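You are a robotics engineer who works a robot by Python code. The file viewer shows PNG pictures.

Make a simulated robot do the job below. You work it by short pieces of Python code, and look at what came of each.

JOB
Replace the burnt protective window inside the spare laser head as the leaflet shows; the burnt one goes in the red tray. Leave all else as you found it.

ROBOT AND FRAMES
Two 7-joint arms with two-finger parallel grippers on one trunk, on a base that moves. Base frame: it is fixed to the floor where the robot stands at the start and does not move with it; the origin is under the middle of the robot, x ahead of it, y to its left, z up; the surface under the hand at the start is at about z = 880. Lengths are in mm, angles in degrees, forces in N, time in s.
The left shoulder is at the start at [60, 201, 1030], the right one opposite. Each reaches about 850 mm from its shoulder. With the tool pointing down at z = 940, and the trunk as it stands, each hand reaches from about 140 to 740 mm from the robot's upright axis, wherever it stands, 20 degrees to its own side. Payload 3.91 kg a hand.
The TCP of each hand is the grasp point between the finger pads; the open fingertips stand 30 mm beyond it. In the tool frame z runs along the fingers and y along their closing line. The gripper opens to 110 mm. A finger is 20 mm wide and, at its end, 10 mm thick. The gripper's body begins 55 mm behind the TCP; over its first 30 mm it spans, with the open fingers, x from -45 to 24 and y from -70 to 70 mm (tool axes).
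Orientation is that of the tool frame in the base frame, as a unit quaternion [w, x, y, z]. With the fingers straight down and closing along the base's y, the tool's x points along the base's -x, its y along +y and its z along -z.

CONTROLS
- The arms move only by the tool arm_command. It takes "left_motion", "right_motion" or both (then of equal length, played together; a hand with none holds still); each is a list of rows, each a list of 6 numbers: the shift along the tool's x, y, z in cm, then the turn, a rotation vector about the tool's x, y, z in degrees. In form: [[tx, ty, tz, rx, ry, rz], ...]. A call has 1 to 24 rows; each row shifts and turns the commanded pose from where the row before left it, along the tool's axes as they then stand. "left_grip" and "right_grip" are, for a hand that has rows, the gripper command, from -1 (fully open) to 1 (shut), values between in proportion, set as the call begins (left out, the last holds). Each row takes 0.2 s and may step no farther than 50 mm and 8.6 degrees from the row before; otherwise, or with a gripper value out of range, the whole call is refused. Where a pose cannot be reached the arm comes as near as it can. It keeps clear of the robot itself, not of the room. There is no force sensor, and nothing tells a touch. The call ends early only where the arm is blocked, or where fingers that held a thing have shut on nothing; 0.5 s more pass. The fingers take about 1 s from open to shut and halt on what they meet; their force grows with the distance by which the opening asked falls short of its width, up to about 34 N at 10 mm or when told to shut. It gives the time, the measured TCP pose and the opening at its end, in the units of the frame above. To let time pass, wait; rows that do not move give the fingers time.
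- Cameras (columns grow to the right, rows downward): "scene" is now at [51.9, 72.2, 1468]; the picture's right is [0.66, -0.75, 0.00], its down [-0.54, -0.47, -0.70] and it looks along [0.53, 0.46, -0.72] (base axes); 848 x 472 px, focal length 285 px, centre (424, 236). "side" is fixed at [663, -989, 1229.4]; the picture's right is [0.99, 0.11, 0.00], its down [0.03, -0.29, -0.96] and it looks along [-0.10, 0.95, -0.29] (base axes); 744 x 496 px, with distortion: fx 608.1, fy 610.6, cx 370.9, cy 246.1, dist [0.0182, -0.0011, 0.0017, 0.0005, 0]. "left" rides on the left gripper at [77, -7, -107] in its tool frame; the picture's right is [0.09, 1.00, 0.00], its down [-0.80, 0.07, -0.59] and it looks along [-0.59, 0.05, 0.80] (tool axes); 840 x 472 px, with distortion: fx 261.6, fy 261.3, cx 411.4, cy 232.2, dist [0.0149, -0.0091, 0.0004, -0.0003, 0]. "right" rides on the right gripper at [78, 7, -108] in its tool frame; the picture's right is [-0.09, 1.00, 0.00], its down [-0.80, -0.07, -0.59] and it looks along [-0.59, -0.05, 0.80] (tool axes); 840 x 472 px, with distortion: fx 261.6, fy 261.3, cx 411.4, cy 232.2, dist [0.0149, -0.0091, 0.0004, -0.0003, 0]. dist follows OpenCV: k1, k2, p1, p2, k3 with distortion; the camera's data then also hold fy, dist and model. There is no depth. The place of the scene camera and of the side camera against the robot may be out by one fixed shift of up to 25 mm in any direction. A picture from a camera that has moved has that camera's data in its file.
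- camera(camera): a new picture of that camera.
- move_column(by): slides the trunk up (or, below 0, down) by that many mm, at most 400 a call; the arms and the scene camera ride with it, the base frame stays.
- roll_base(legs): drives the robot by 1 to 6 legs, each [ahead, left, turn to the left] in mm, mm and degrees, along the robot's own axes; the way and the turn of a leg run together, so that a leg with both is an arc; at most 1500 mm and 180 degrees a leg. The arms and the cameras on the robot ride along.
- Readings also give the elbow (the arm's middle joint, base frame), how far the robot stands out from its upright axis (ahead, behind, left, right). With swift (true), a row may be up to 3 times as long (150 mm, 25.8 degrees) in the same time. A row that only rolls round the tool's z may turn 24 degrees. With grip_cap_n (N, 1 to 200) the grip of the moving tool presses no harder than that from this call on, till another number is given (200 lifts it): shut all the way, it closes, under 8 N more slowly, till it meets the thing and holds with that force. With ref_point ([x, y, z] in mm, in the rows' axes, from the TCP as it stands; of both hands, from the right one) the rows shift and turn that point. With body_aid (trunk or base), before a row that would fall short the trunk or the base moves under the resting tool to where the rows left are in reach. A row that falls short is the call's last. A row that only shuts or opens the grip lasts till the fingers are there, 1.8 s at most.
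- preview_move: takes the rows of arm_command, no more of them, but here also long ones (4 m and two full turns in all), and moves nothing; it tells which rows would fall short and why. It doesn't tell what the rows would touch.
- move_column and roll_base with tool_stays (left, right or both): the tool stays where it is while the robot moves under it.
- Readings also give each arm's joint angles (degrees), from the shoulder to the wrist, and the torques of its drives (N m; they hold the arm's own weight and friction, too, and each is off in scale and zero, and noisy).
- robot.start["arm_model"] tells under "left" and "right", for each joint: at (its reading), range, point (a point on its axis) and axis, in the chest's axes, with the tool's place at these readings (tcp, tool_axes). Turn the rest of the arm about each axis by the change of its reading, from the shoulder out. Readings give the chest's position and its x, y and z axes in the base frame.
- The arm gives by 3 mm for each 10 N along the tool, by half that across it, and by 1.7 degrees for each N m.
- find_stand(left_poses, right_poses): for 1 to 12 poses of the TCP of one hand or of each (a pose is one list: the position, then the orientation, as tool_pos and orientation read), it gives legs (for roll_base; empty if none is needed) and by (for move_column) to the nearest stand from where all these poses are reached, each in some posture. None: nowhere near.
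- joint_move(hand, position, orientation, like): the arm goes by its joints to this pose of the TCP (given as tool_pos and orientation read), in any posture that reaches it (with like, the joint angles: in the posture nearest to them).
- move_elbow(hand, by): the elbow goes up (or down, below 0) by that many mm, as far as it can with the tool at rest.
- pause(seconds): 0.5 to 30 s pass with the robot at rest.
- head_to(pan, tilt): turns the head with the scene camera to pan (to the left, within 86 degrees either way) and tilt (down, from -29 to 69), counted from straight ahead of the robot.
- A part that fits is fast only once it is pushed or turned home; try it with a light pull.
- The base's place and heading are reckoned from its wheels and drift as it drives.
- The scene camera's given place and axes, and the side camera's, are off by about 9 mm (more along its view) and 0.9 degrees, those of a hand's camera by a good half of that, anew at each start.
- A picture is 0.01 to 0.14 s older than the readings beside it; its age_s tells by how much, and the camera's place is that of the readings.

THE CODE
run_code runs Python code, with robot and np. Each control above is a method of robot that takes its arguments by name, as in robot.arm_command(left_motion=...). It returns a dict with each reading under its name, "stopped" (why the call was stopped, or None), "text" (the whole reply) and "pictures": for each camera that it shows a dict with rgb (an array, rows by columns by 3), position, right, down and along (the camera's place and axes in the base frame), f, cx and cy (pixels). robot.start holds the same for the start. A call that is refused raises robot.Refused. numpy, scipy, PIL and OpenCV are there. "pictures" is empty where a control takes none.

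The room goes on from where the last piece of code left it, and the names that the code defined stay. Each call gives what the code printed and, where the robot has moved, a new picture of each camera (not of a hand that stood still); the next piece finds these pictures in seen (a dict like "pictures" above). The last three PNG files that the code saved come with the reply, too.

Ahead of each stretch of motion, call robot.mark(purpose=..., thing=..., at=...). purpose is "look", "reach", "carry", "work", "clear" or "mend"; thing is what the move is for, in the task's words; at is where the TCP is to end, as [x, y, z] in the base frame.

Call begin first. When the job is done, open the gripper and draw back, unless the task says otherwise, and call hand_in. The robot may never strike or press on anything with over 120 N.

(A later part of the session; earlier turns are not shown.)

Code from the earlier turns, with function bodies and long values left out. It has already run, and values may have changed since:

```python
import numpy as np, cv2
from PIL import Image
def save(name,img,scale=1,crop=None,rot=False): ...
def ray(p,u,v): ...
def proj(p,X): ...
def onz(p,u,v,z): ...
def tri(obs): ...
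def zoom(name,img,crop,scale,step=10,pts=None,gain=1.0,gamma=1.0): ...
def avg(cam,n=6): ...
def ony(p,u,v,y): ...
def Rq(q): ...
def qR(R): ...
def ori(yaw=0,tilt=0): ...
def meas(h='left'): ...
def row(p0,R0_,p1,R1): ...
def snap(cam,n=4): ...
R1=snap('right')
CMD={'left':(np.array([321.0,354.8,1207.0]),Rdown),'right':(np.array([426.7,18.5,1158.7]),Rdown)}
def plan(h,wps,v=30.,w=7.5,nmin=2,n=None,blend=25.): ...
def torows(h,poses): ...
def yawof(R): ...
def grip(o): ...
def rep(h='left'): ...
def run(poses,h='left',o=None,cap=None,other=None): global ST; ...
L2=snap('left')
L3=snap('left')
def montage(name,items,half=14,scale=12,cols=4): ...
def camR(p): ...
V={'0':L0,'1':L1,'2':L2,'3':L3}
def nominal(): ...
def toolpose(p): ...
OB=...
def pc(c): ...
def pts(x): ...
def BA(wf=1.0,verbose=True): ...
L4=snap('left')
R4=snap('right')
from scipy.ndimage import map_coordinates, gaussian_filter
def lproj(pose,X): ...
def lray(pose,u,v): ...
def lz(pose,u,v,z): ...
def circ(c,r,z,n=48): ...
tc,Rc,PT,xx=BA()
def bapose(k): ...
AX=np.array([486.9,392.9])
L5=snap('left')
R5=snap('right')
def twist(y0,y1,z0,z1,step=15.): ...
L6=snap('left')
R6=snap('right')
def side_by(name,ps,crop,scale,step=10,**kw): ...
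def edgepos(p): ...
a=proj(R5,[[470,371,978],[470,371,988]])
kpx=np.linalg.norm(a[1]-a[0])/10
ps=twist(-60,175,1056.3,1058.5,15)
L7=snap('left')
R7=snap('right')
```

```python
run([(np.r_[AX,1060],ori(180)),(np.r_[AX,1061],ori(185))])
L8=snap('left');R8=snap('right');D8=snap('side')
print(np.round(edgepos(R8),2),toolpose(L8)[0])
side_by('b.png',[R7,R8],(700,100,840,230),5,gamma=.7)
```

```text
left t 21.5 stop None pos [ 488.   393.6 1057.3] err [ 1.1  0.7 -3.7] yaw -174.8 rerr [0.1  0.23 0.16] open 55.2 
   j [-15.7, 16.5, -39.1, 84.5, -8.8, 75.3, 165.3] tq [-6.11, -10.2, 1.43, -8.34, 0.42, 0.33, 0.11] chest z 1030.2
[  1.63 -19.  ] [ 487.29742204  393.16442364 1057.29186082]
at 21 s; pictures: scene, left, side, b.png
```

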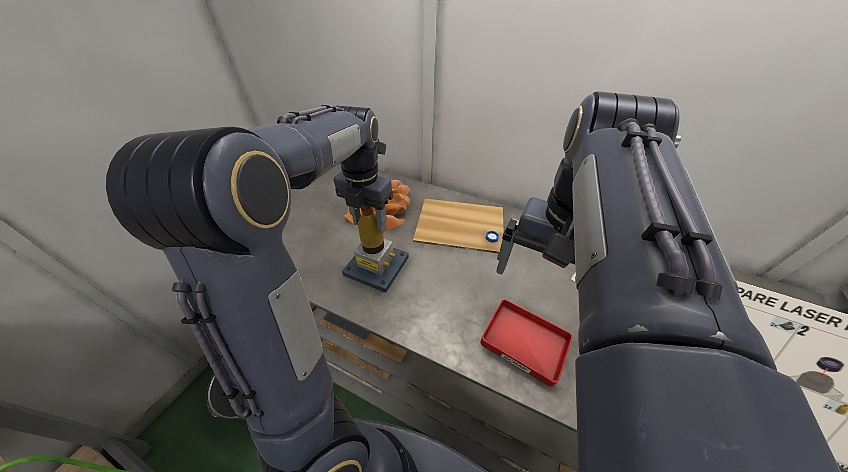

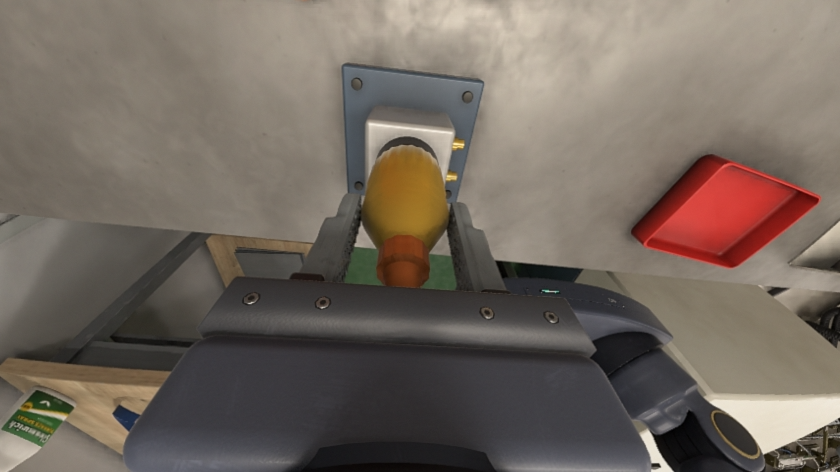

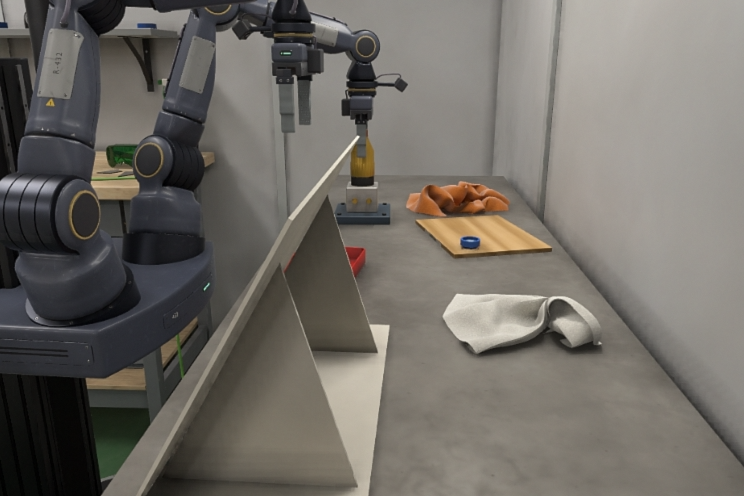

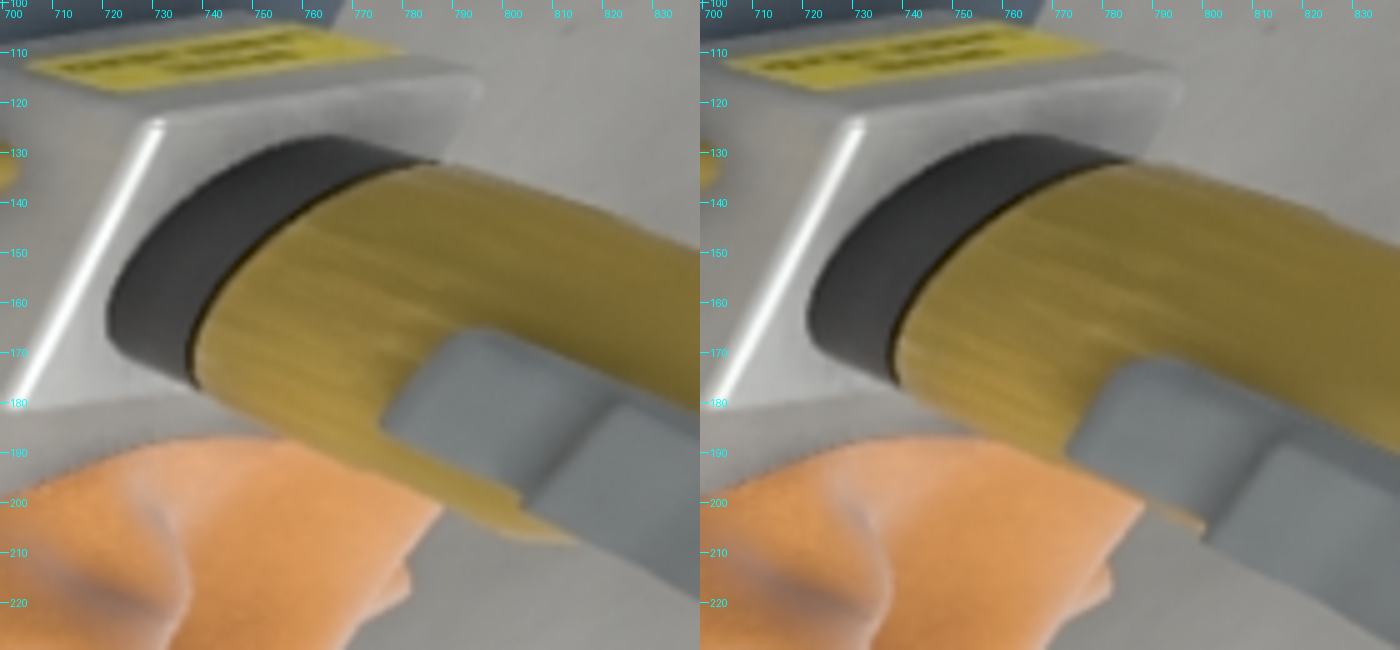

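```python
run([(np.r_[AX,1057],ori(185))]*2,o=68)
run(twist(185,-145,1057,1057,23))
run([(np.r_[AX,1057],ori(-145))],o=0)
L9=snap('left');print(toolpose(L9)[0])
run(twist(-145,70,1057,1060,18))
L10=snap('left');R10=snap('right');D10=snap('side')
print(np.round(edgepos(R10),2),toolpose(L10)[0])
side_by('a.png',[L9,L10],(320,60,490,300),4)
side_by('b.png',[R8,R10],(700,100,840,230),5,gamma=.7)
```

```text
left t 22.4 stop None pos [ 486.9  392.3 1057.4] err [ 0.  -0.6  0.4] yaw -174.7 rerr [-0.01  0.23  0.27] open 68.2 
   j [-15.6, 16.6, -39.1, 84.6, -8.7, 75.2, 165.3] tq [-3.78, -8.36, 0.84, -6.26, 0.08, 0.0, 0.05] chest z 1031.4
left t 26.3 stop None pos [ 487.3  392.5 1057.4] err [ 0.4 -0.4  0.4] yaw -145.1 rerr [ 0.25 -0.04 -0.09] open 68.2 
   j [17.7, 13.6, 3.9, 84.9, -21.2, 77.2, -154.9] tq [-3.52, -11.63, 2.45, -5.97, 0.0, -0.06, 0.0] chest z 1031.4
left t 27.4 stop None pos [ 487.3  392.8 1055.2] err [ 0.4 -0.1 -1.8] yaw -145.1 rerr [ 0.33  0.1  -0.09] open 55.4 
   j [17.7, 13.7, 3.9, 84.7, -21.3, 77.4, -155.0] tq [-4.5, -11.46, 3.11, -5.34, 0.66, 0.31, -0.01] chest z 1031.4
[ 487.33727368  393.09495394 1055.9493864 ]
left t 30.4 stop None pos [ 488.1  393.5 1056.9] err [ 1.2  0.6 -3.1] yaw 70.5 rerr [ 0.29 -0.22  0.46] open 55.4 
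   j [-2.2, 14.2, -21.1, 84.7, -14.7, 75.8, 55.3] tq [-5.52, -10.37, 2.5, -5.31, 0.76, 0.81, 0.1] chest z 1030.5
[  2.68 -19.83] [ 488.2342006   393.25212836 1057.73827834]
at 30 s; pictures: scene, left, side, a.png, b.png
```

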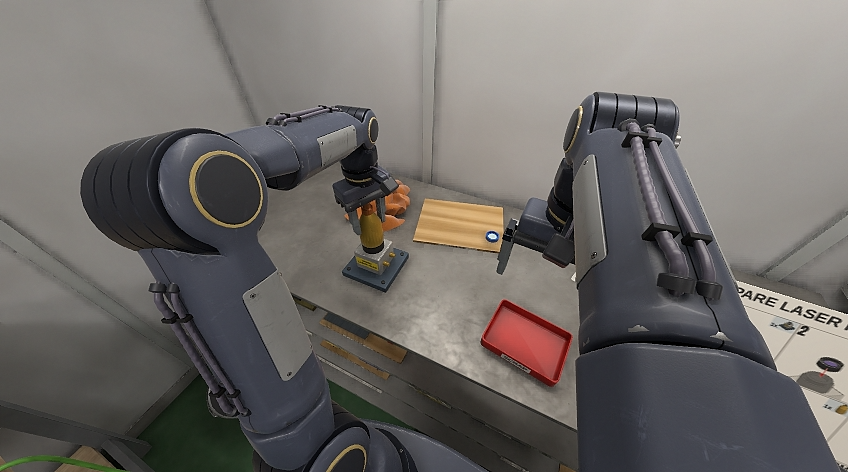

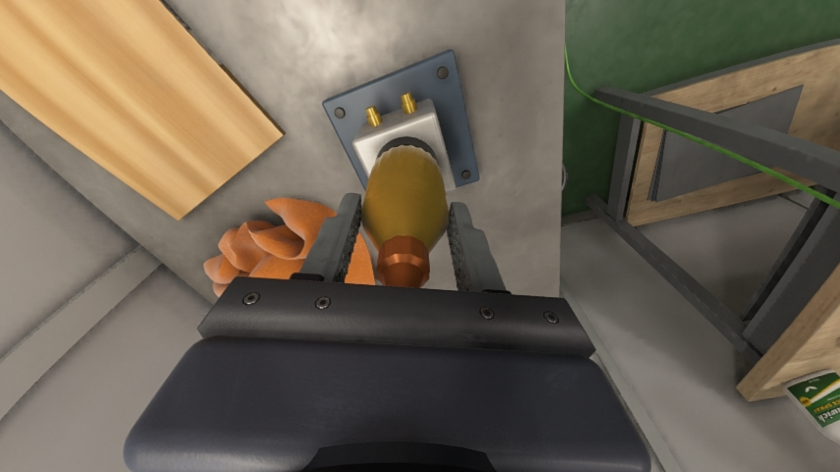

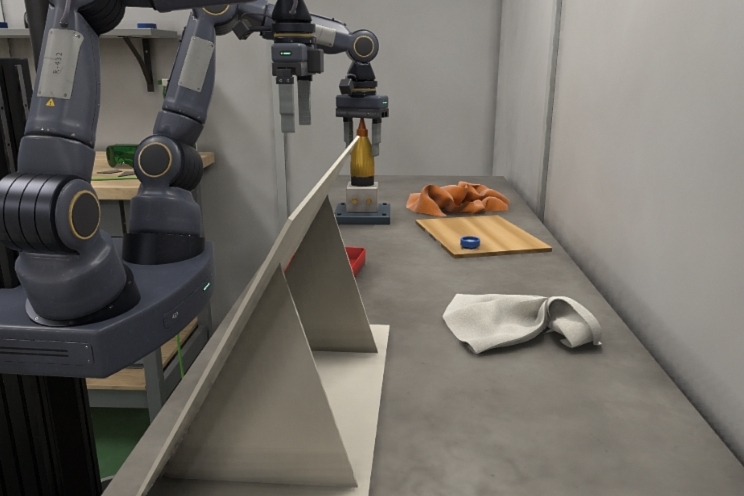

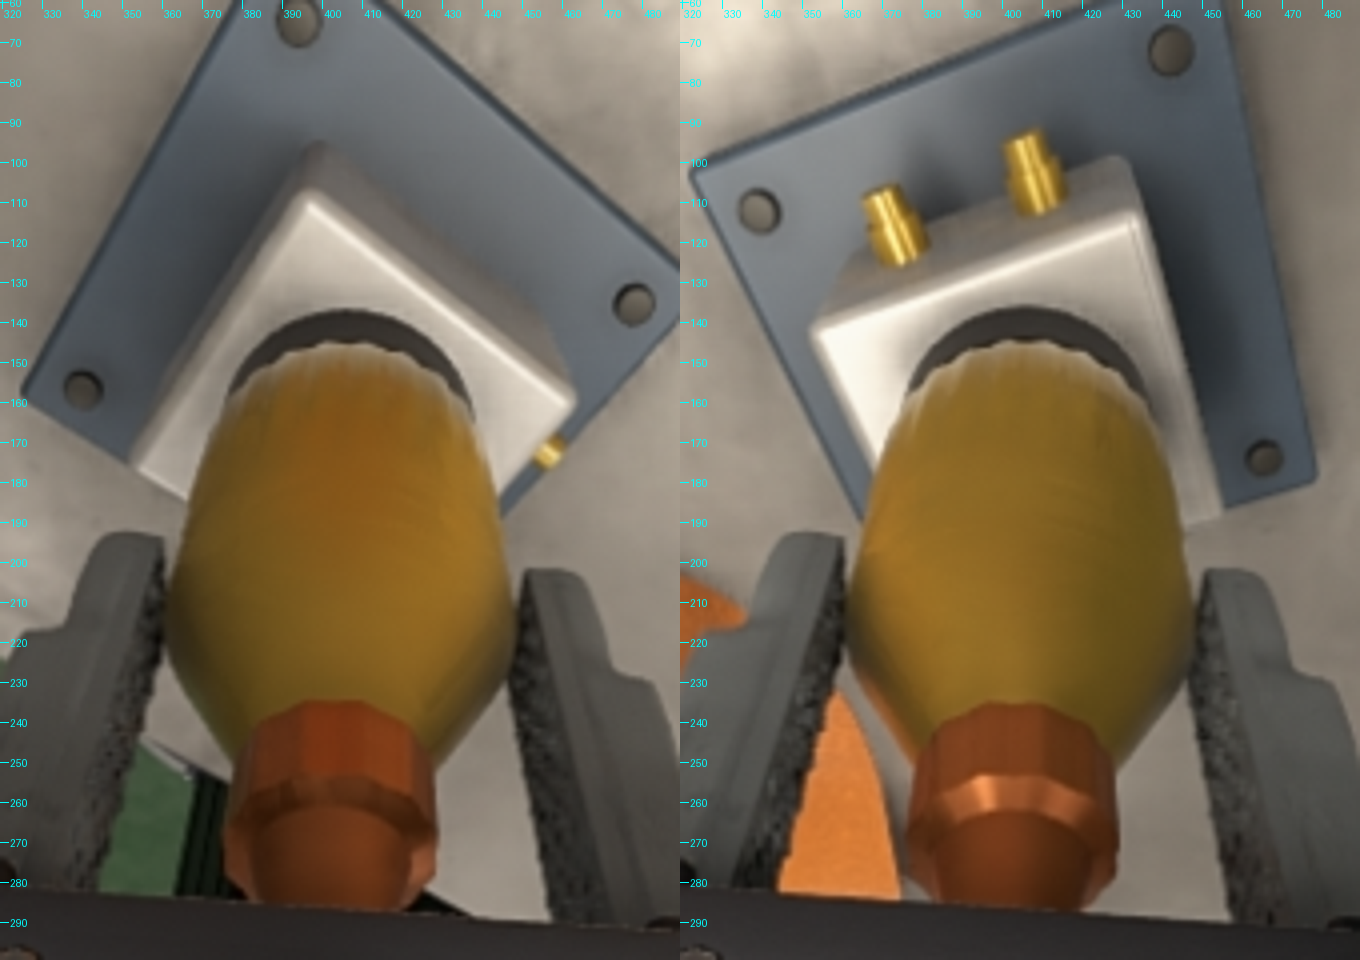

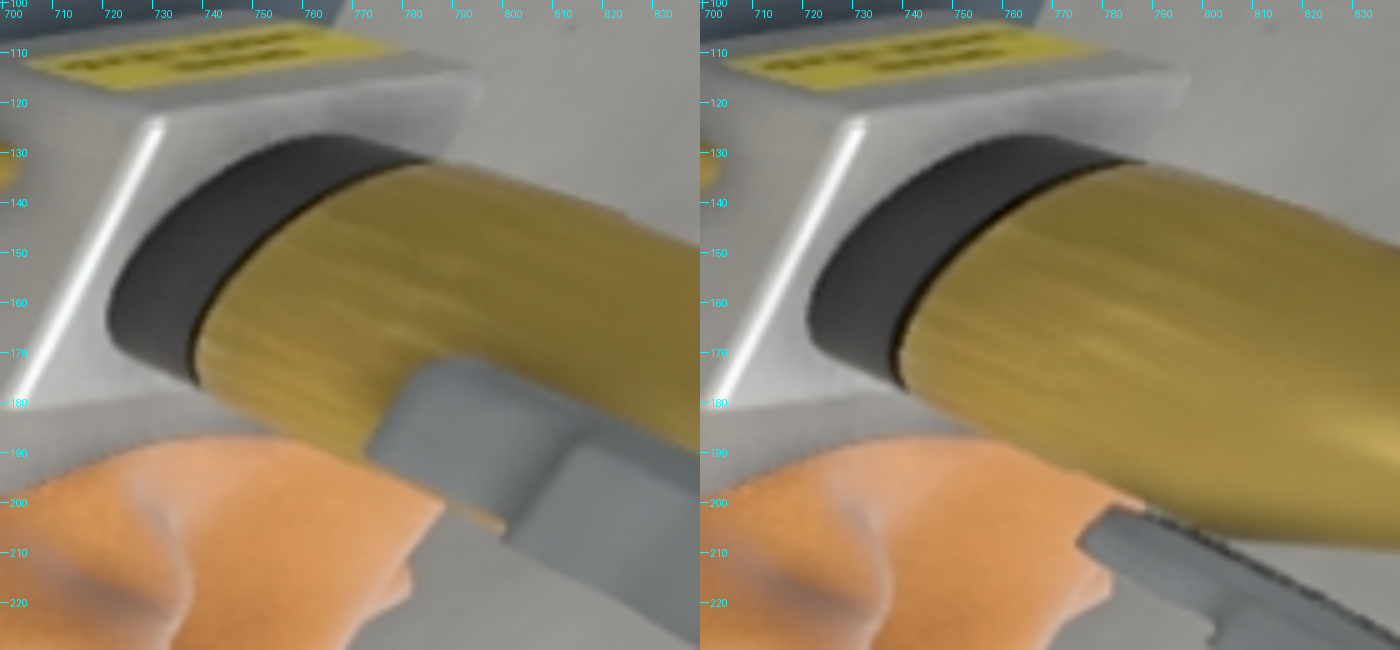

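```python
run(twist(70,185,1060,1061,18))
L11=snap('left');R11=snap('right')
print(np.round(edgepos(R11),2),toolpose(L11)[0])
side_by('b.png',[R10,R11],(700,100,840,230),5,gamma=.7)
```

```text
left t 32.3 stop None pos [ 487.7  393.2 1057.4] err [ 0.8  0.3 -3.6] yaw -174.5 rerr [0.11 0.12 0.5 ] open 55.4 
   j [-14.4, 16.0, -37.2, 84.6, -9.5, 75.3, 166.3] tq [-5.81, -9.28, 1.81, -6.09, 0.66, 0.93, 0.08] chest z 1030.4
[  3.08 -19.  ] [ 487.66269133  393.99137315 1057.88076999]
at 32 s; pictures: scene, left, side, b.png
```

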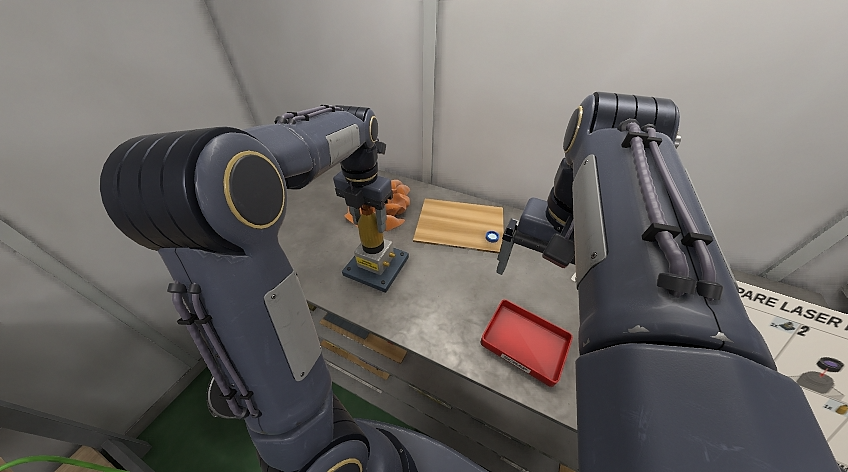

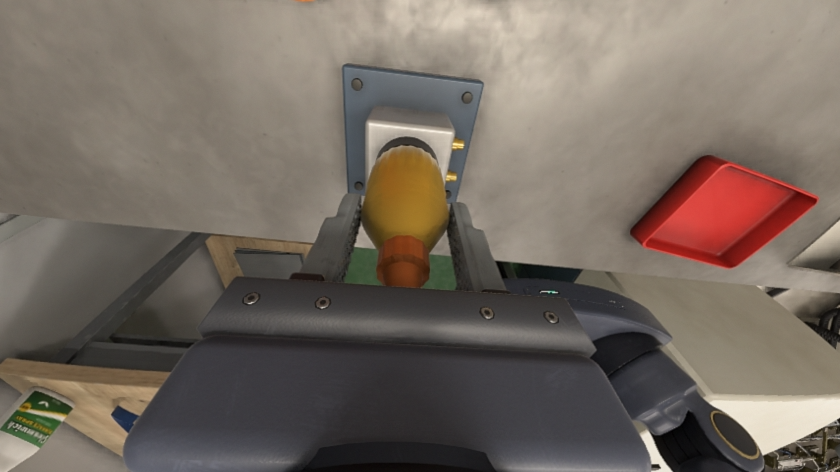

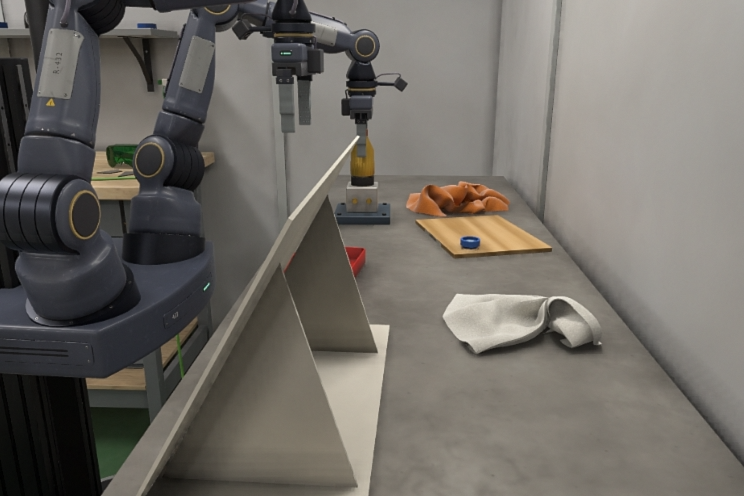

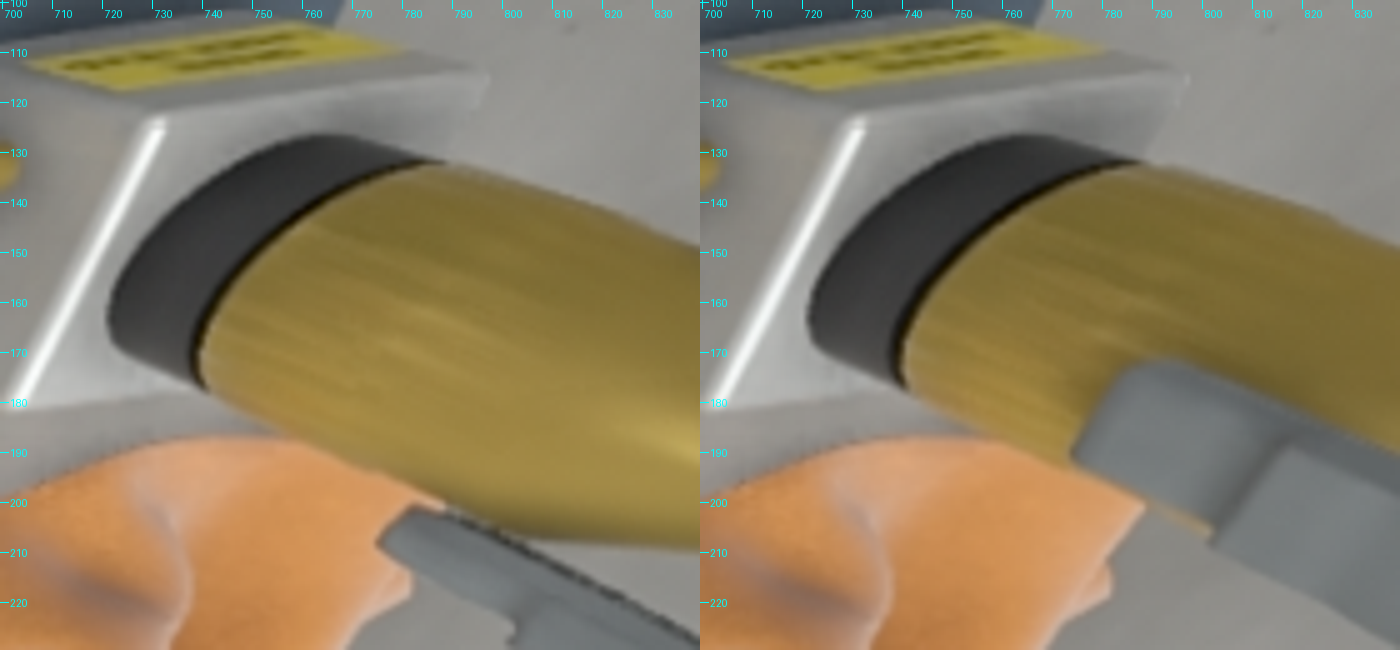

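```python
run([(np.r_[AX,1058.3],ori(185))]*2,o=68)
run(twist(185,-145,1058.3,1058.3,23))
run([(np.r_[AX,1058.3],ori(-145))],o=0)
L12=snap('left');print(toolpose(L12)[0])
run(twist(-145,0,1058.3,1061.3,18))
L13=snap('left');R13=snap('right');D13=snap('side')
print(np.round(edgepos(R13),2),toolpose(L13)[0])
side_by('a.png',[L12,L13],(320,60,490,300),4)
side_by('b.png',[R11,R13],(700,100,840,230),5,gamma=.7)
```

```text
left t 33.1 stop None pos [ 485.8  389.7 1058.5] err [-1.1 -3.2  0.2] yaw -174.8 rerr [-0.12  0.11  0.16] open 68.4 
   j [-14.4, 16.0, -37.2, 84.7, -9.5, 75.2, 165.9] tq [-3.66, -7.72, 1.18, -6.6, 0.18, 0.08, 0.0] chest z 1030.0
left t 36.7 stop None pos [ 488.4  391.1 1057.2] err [ 1.5 -1.8 -1.1] yaw -144.9 rerr [-0.1   0.33  0.06] open 68.4 
   j [18.6, 13.9, 4.9, 84.3, -21.1, 77.9, -154.9] tq [-3.62, -11.44, 2.58, -6.3, 0.08, 0.06, 0.05] chest z 1030.0
left t 38.0 stop None pos [ 487.7  391.4 1057.1] err [ 0.8 -1.5 -1.2] yaw -145.0 rerr [-0.07  0.22  0.02] open 55.2 
   j [18.5, 13.8, 4.9, 84.4, -21.1, 77.9, -155.0] tq [-4.77, -11.1, 3.02, -6.49, 0.3, -0.33, 0.09] chest z 1030.0
[ 487.59093941  392.27011168 1057.54915601]
left t 40.4 stop None pos [ 489.3  392.5 1059.4] err [ 2.4 -0.4 -1.9] yaw 0.1 rerr [ 0.   -0.34  0.11] open 55.2 
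   j [5.4, 13.7, -11.5, 84.4, -16.9, 76.4, -13.3] tq [-4.63, -13.32, 1.79, -5.77, 0.14, 1.15, 0.06] chest z 1030.8
[  3.38 -19.1 ] [ 488.58886207  393.32927959 1059.42907643]
at 40 s; pictures: scene, left, side, a.png, b.png
```

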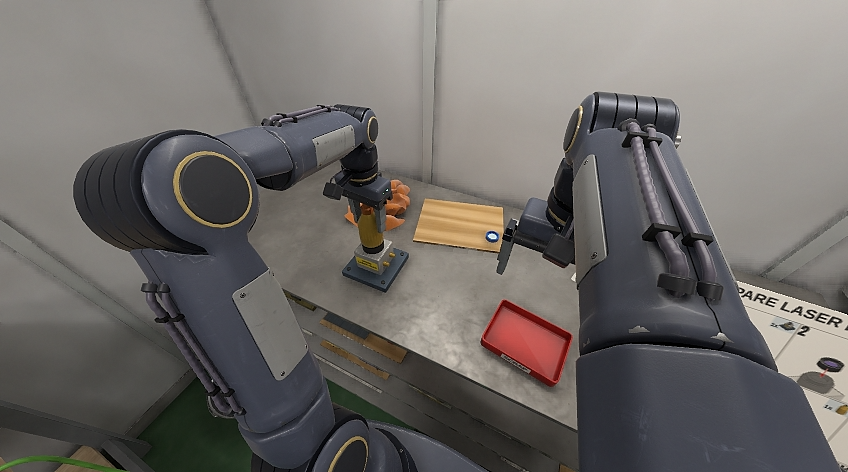

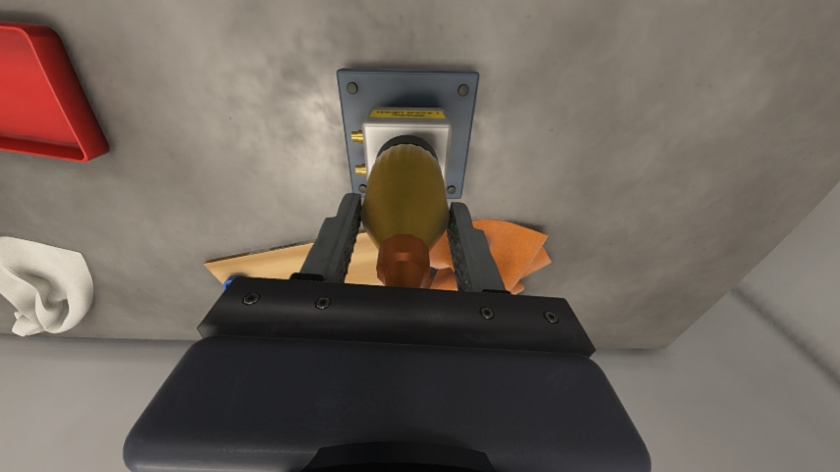

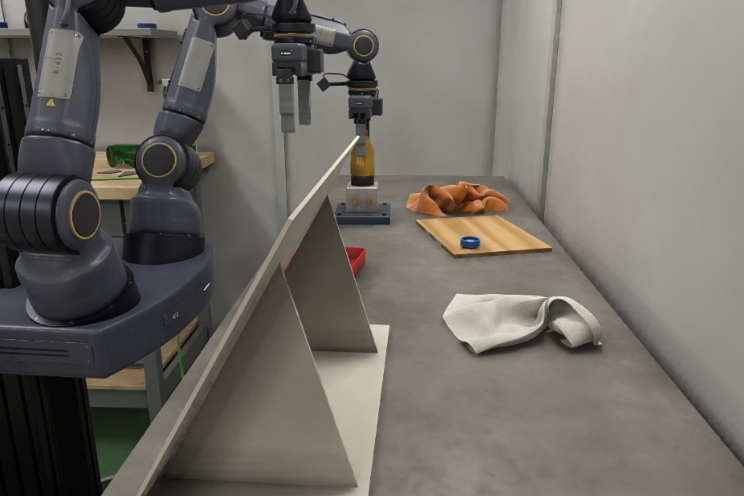

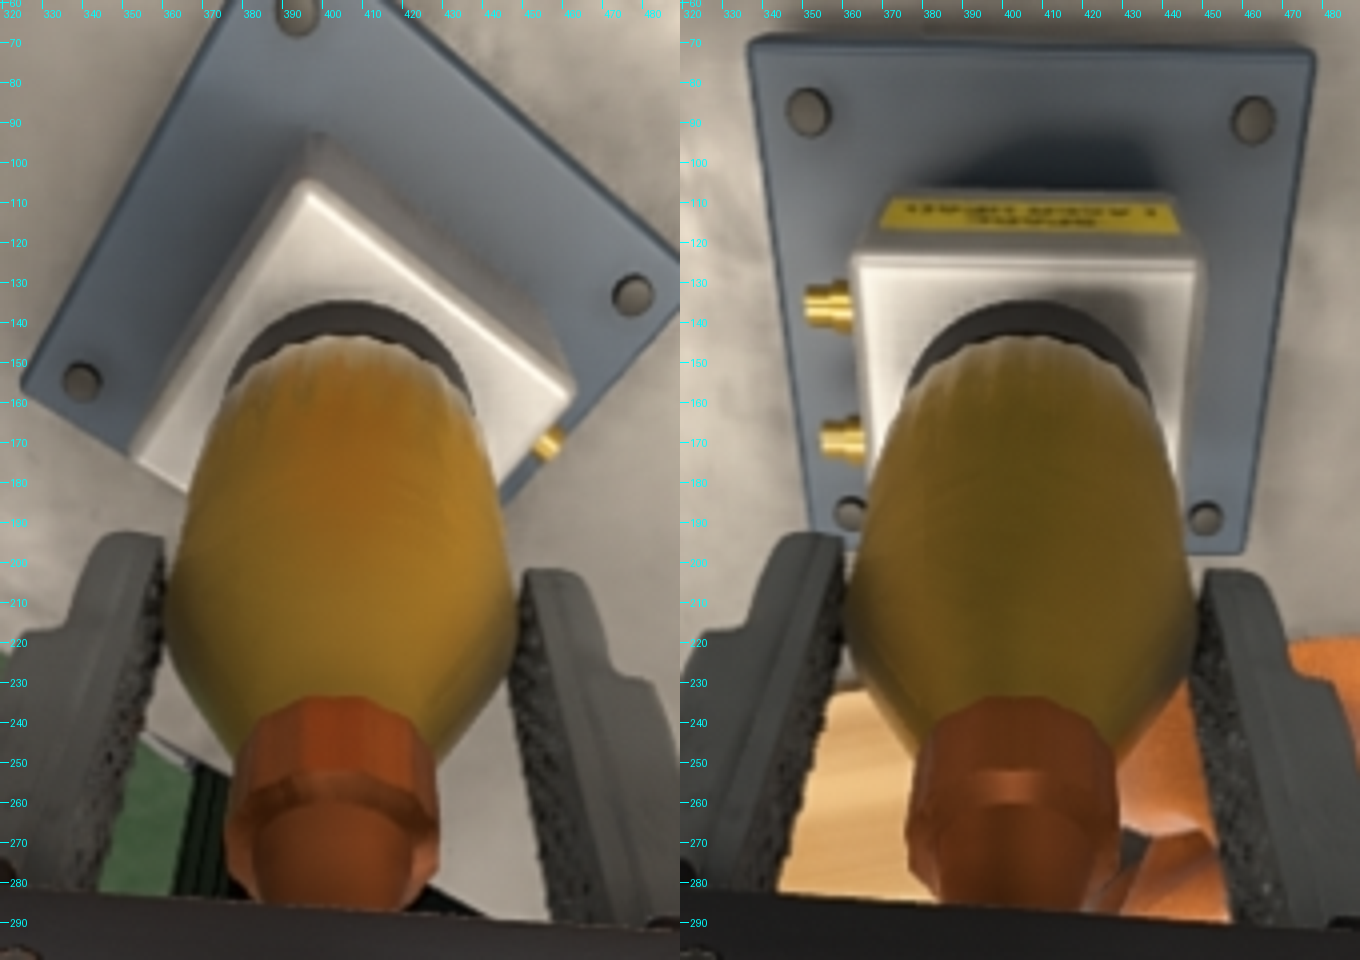

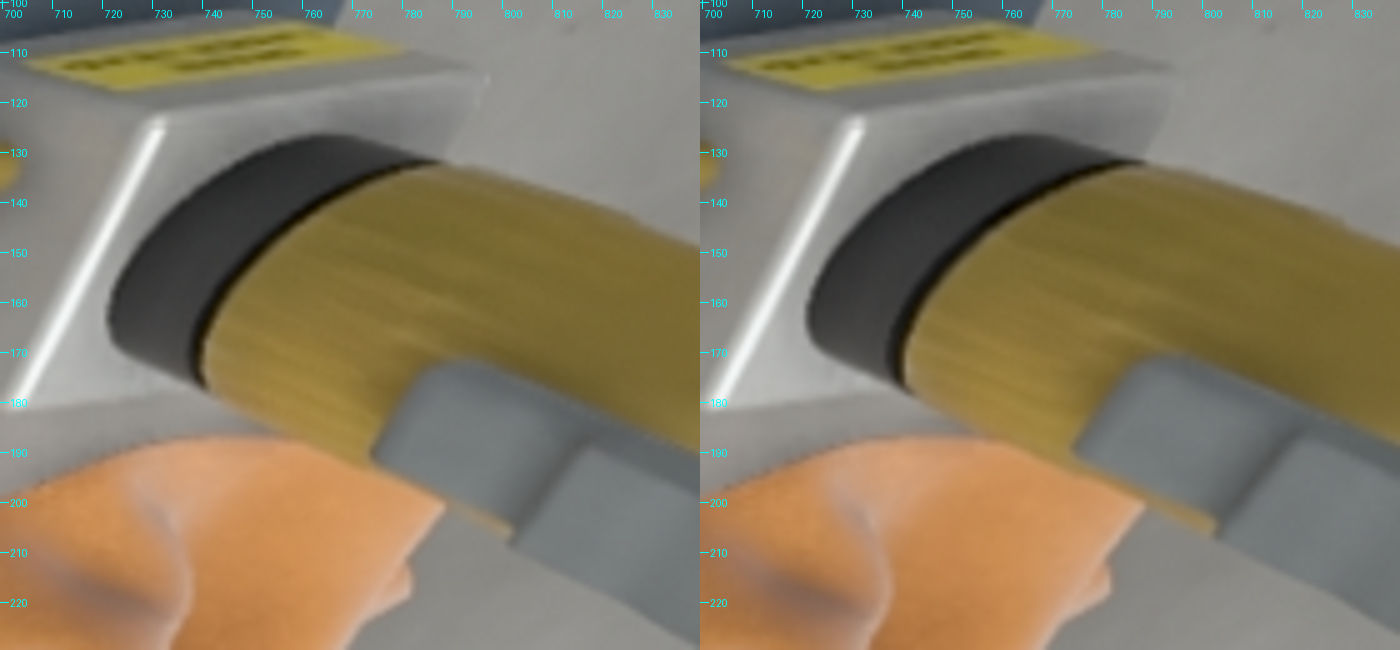

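```python
from scipy.optimize import minimize
def samp(g,uv): return map_coordinates(g,[uv[:,1],uv[:,0]],order=1,mode='nearest')
def findbolt(p,pose,X,rng=3.5):
    g=gaussian_filter(p['rgb'][...,2],.5)
    def sc(d,r=4.55,full=False):
        c=X[:2]+d; a=samp(g,lproj(pose,circ(c,r-.55,X[2],32)));b=samp(g,lproj(pose,circ(c,r+.55,X[2],32)))
        e=(b-a)/(a+b); 
        return e if full else -np.mean(np.sign(e)*np.sqrt(np.abs(e)))
    G=[np.array([a,b]) for a in np.arange(-rng,rng+.1,.7) for b in np.arange(-rng,rng+.1,.7)]
    d=min(G,key=sc); s=minimize(sc,d,method='Nelder-Mead',options=dict(xatol=.02,fatol=1e-4,initial_simplex=[d,d+[.3,0],d+[0,.3]]))
    e=sc(s.x,full=True)
    return lproj(pose,np.r_[X[:2]+s.x,X[2]])[0],-s.fun,np.mean(e>.015),s.x
def bolts(p,verbose=False):
    pose=toolpose(p);o={}
    for n in('nr','nl','fr','fl'):
        uv=lproj(pose,PT[n])[0]
        if not(8<uv[0]<832 and 8<uv[1]<280): continue
        uv,s,fr,d=findbolt(p,pose,PT[n])
        if verbose: print(n,uv.round(1),round(s,2),fr,d.round(1))
        if fr>.9 and s>.2:o[n]=tuple(uv)
    return o
for k,p in dict(zip(['2','3','4','5','6','7','8','9','10','11','12','13'],[L2,L3,L4,L5,L6,L7,L8,L9,L10,L11,L12,L13])).items():
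    o=bolts(p,k in('3','4'));print(k,list(o));V[k]=p;OB.setdefault(k,{}).update(o)
OB={k:v for k,v in OB.items() if v}
tn,Rn=nominal();print(tn)
tc,Rc,PT,xx=BA()
```

```text
2 ['nr', 'nl', 'fl']
nr [409.5 164.3] 0.13 0.5625 [2.  3.8]
nl [351.  117.7] 0.31 1.0 [-0.   1.1]
fr [461.6 110.2] 0.31 1.0 [-0.5  0.5]
fl [401.   46.1] 0.3 1.0 [-0.1  0.5]
3 ['nl', 'fr', 'fl']
nr [423.4 204.9] 0.05 0.0 [ 1.5 -1.2]
nl [342.7 162.4] 0.33 1.0 [ 0.5 -0.5]
fr [476.6 129.5] 0.34 0.96875 [-0.1  0.4]
fl [386.9  67.4] 0.35 1.0 [-0.2 -0.3]
4 ['nl', 'fr', 'fl']
5 ['nl', 'fr', 'fl']
6 ['nr', 'nl', 'fl']
7 ['nr', 'fr', 'fl']
8 ['nl', 'fr', 'fl']
9 ['nl', 'fr', 'fl']
10 ['nr', 'nl', 'fr']
11 ['nl', 'fr', 'fl']
12 ['nl', 'fr', 'fl']
13 ['nr', 'nl', 'fl']
[  76.96638402   -6.78623818 -107.63140848]
fing [[-0.1, 0.5], [-0.0, 0.3], [-0.8, 0.1], [-1.3, 0.3]]
0 [ 271.3  355.4 1206.3] [ 1.06 -0.01  0.04 -0.01 -0.03  0.02] 0.35
1 [ 320.9  354.8 1206.9] [ 0.14  0.26  0.    0.03 -0.01  0.01] 0.25
2 [ 443.5  378.8 1190. ] [ 0.01 -0.04  0.05 -0.03  0.04 -0.02] 0.54
3 [ 481.7  385.1 1150.8] [ 0.62 -0.26 -0.21 -0.02 -0.05  0.2 ] 0.38
4 [ 488.2  393.2 1057.9] [ 0.6   0.38 -0.09  0.06 -0.02 -0.04] 0.22
5 [ 487.5  392.8 1055.3] [-0.21  0.12  0.15  0.01  0.02  0.03] 0.24
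6 [ 487.8  392.7 1055.9] [-0.03  0.63  0.03  0.04  0.    0.06] 0.31
7 [ 487.6  392.9 1057.4] [-0.   -0.06  0.04 -0.02  0.01 -0.06] 0.35
8 [ 487.5  393.2 1057. ] [ 0.07  0.07 -0.12 -0.   -0.01 -0.05] 0.24
9 [ 487.4  392.9 1055.9] [-0.01 -0.2   0.11 -0.01  0.    0.04] 0.23
10 [ 487.9  393.1 1057.6] [-0.3  -0.07  0.03  0.    0.04 -0.1 ] 0.46
11 [ 487.7  393.2 1057.7] [-0.1  -0.7   0.02 -0.06  0.   -0.11] 0.43
12 [ 486.9  392.6 1057.5] [-0.81  0.31  0.16  0.03  0.06  0.06] 0.26
13 [ 488.5  392.9 1059.1] [-0.03 -0.45 -0.21 -0.03 -0.   -0.04] 0.2
cam [  88.    -4.4 -113.2] [-0.05  0.19 -0.67  9.25] sd [0.53 0.46 0.68 0.07 0.09 0.2 ]
head [ 487.9  393.1  900.3   50.5    4.7 1107.2  887.4] [0.2 0.2 1.  0.2 0.2 0.8 1.5] board [612. 354. 801. 417. 883. 172. 695. 110.] glass [726.7 155.7 898.6] cost 43.5
at 40 s; pictures: none, as the robot has not moved
```

```python
AX=np.array([487.9,393.1])
run([(np.r_[488.0,393.1,1062.3],ori(5)),(np.r_[488.2,393.2,1063.3],ori(10)),(np.r_[488.2,393.2,1064.3],ori(15))])
L14=snap('left');R14=snap('right')
print(np.round(edgepos(R14),2),toolpose(L14)[0])
side_by('b.png',[R13,R14],(700,100,840,230),5,gamma=.7)
```

```text
left t 41.3 stop None pos [ 489.4  392.9 1059.5] err [ 1.2 -0.3 -4.8] yaw 15.1 rerr [-0.01  0.11  0.06] open 55.2 
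   j [4.0, 14.1, -13.3, 84.0, -16.5, 76.9, 1.4] tq [-6.24, -15.01, 3.0, -9.07, 0.32, 0.57, 0.09] chest z 1030.7
[  3.57 -19.9 ] [ 489.95851494  393.02767364 1059.07448197]
at 41 s; pictures: scene, left, side, b.png
```

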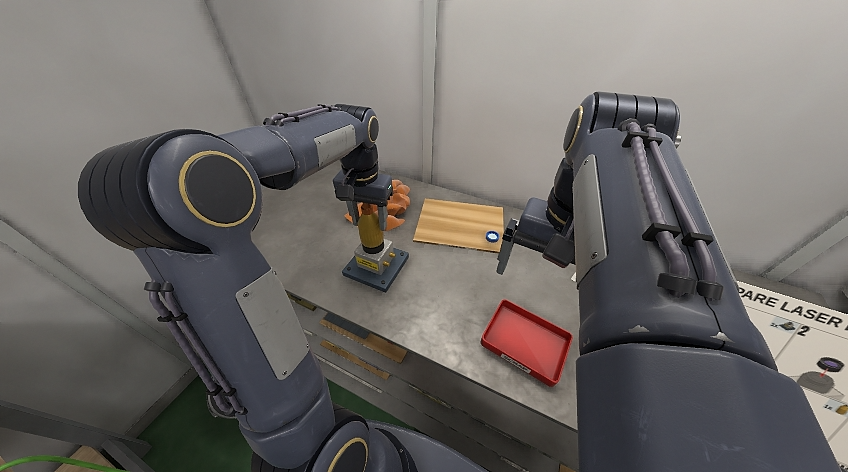

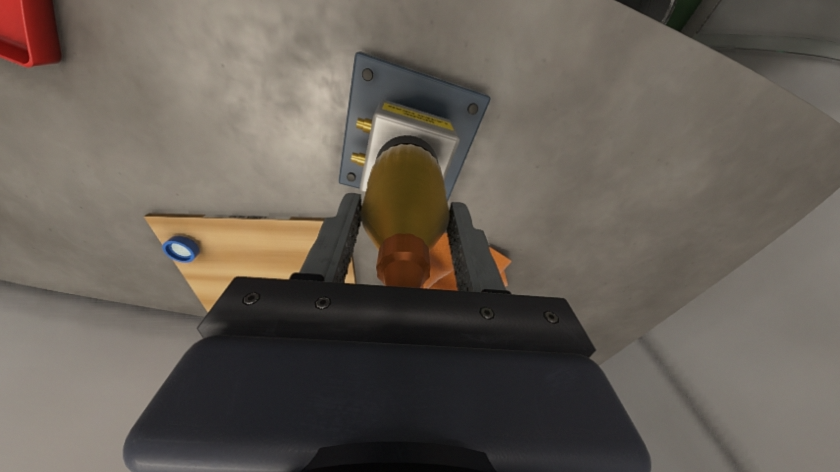

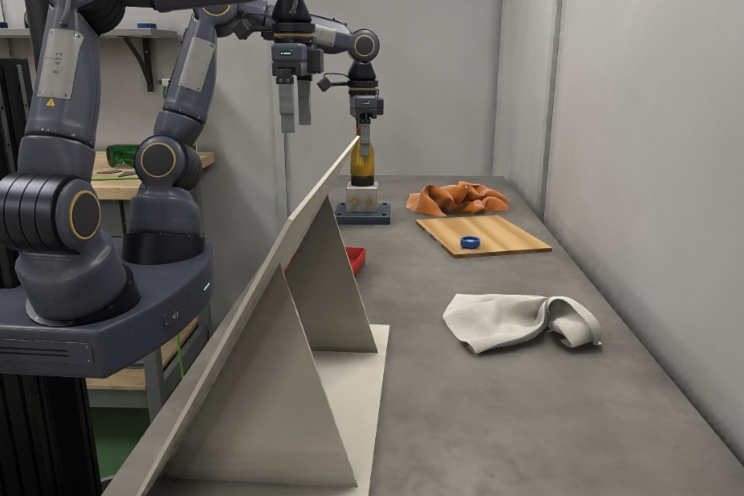

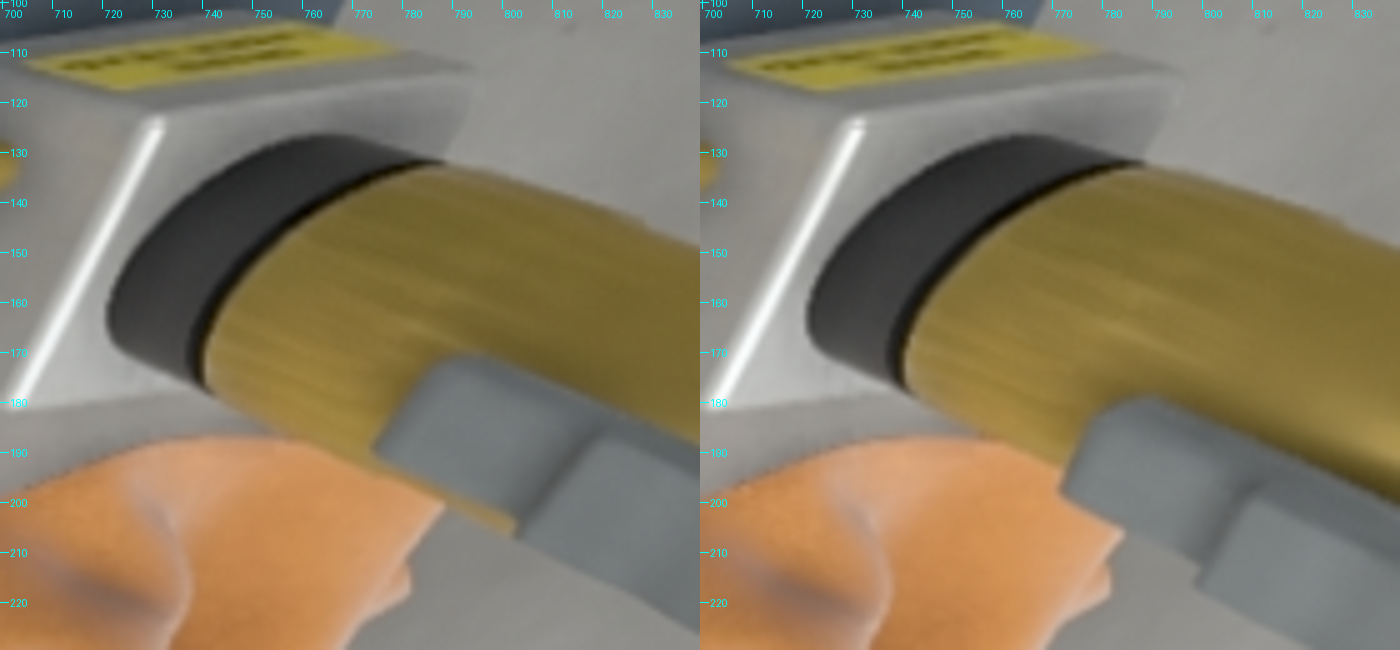

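```python
def twist(y0,y1,z0,z1,step=15.,ecc=0.):
    N=max(2,int(np.ceil(abs(y1-y0)/step))+1);wt=np.ones(N);wt[0]=wt[-1]=.5;t=np.cumsum(wt)/wt.sum()
    return [(np.r_[AX,z0+(z1-z0)*a]-ori(y0+(y1-y0)*a).apply([ecc,0,0]),ori(y0+(y1-y0)*a)) for a in t]
run([(np.r_[488.5,393.3,1062],ori(22))]+twist(22,185,1062,1062.6,18,.8))
L15=snap('left');R15=snap('right')
print(np.round(edgepos(R15),2),toolpose(L15)[0])
side_by('b.png',[R14,R15],(700,100,840,230),5,gamma=.7)
```

```text
left t 44.2 stop None pos [ 486.5  392.5 1059.1] err [-0.6 -0.5 -3.5] yaw -175.0 rerr [-0.12  0.11  0.04] open 55.2 
   j [-15.9, 16.4, -39.5, 84.3, -8.5, 75.5, 164.9] tq [-4.98, -10.05, 1.31, -8.49, 0.03, -0.47, 0.01] chest z 1030.6
[  4.42 -18.92] [ 486.28097648  393.01897116 1058.84360901]
at 44 s; pictures: scene, left, side, b.png
```

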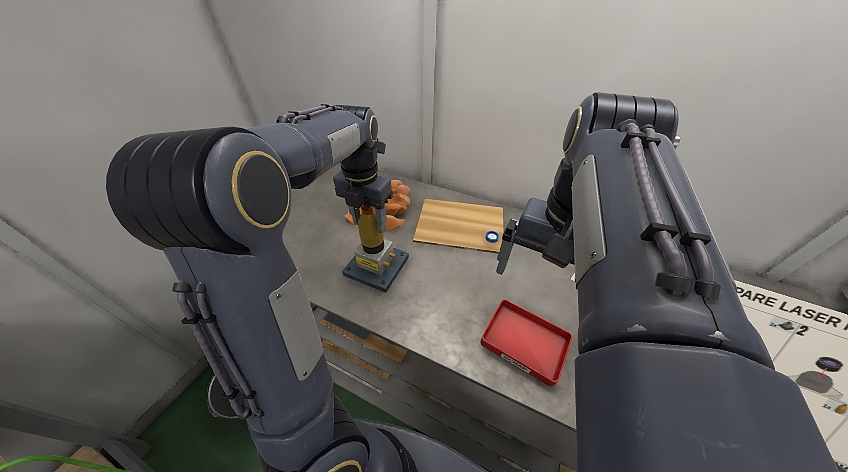

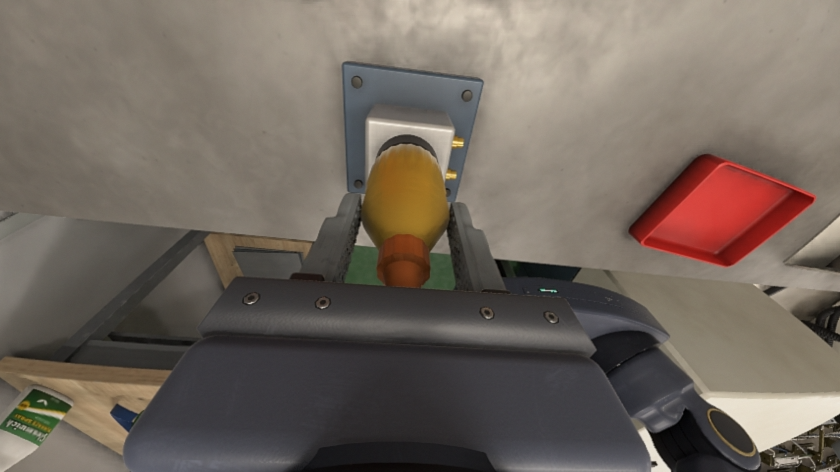

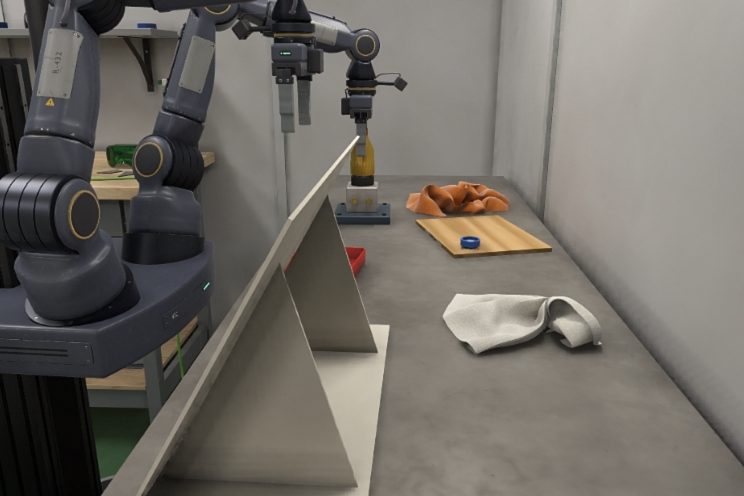

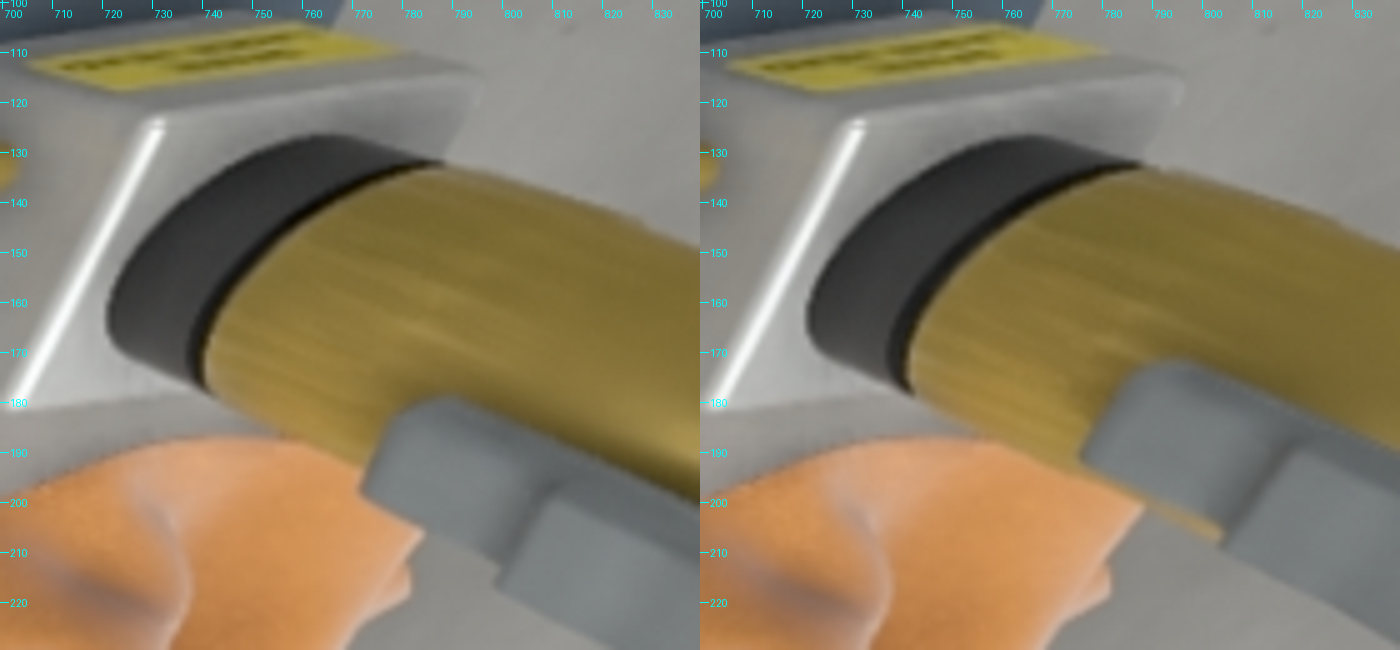

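```python
run([(np.r_[AX,1059.6],ori(185))]*2,o=68)
run(twist(185,-145,1059.6,1060,23))
run([(np.r_[AX,1060],ori(-145))],o=0)
L16=snap('left');print(toolpose(L16)[0])
run(twist(-145,0,1060,1063.2,18))
L17=snap('left');R17=snap('right');D17=snap('side')
print(np.round(edgepos(R17),2),toolpose(L17)[0])
side_by('a.png',[L16,L17],(320,60,490,300),4)
side_by('b.png',[R15,R17],(700,100,840,230),5,gamma=.7)
```

```text
left t 45.1 stop None pos [ 488.5  393.3 1058.2] err [ 0.6  0.2 -1.4] yaw -175.0 rerr [-0.12  0.11  0.04] open 68.4 
   j [-15.6, 16.8, -39.5, 84.0, -8.2, 75.4, 164.7] tq [-4.13, -8.32, 0.9, -6.1, 0.1, -0.03, 0.01] chest z 1030.7
left t 48.8 stop None pos [ 488.5  393.1 1058.5] err [ 0.6  0.  -1.5] yaw -144.8 rerr [0.15 0.29 0.17] open 68.4 
   j [17.7, 13.9, 4.0, 84.0, -21.1, 78.1, -155.0] tq [-3.58, -11.71, 2.13, -6.07, 0.17, 0.05, 0.08] chest z 1030.6
left t 49.9 stop None pos [ 488.4  393.4 1058.2] err [ 0.5  0.3 -1.8] yaw -144.7 rerr [ 0.25 -0.04  0.28] open 55.4 
   j [17.7, 13.7, 4.0, 84.4, -21.2, 77.6, -154.9] tq [-4.65, -11.63, 3.02, -5.4, 0.52, 0.33, 0.04] chest z 1030.6
[ 488.50782393  393.69265966 1058.08914907]
left t 52.3 stop None pos [ 487.6  393.4 1061.2] err [-0.3  0.3 -2. ] yaw 0.1 rerr [0.11 0.34 0.11] open 55.4 
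   j [4.5, 14.0, -12.4, 83.8, -16.8, 77.3, -13.3] tq [-4.36, -12.14, 2.11, -6.76, 0.07, 0.1, -0.01] chest z 1030.6
[  7.   -19.82] [ 488.83725864  392.82918014 1060.79226941]
at 52 s; pictures: scene, left, side, a.png, b.png
```

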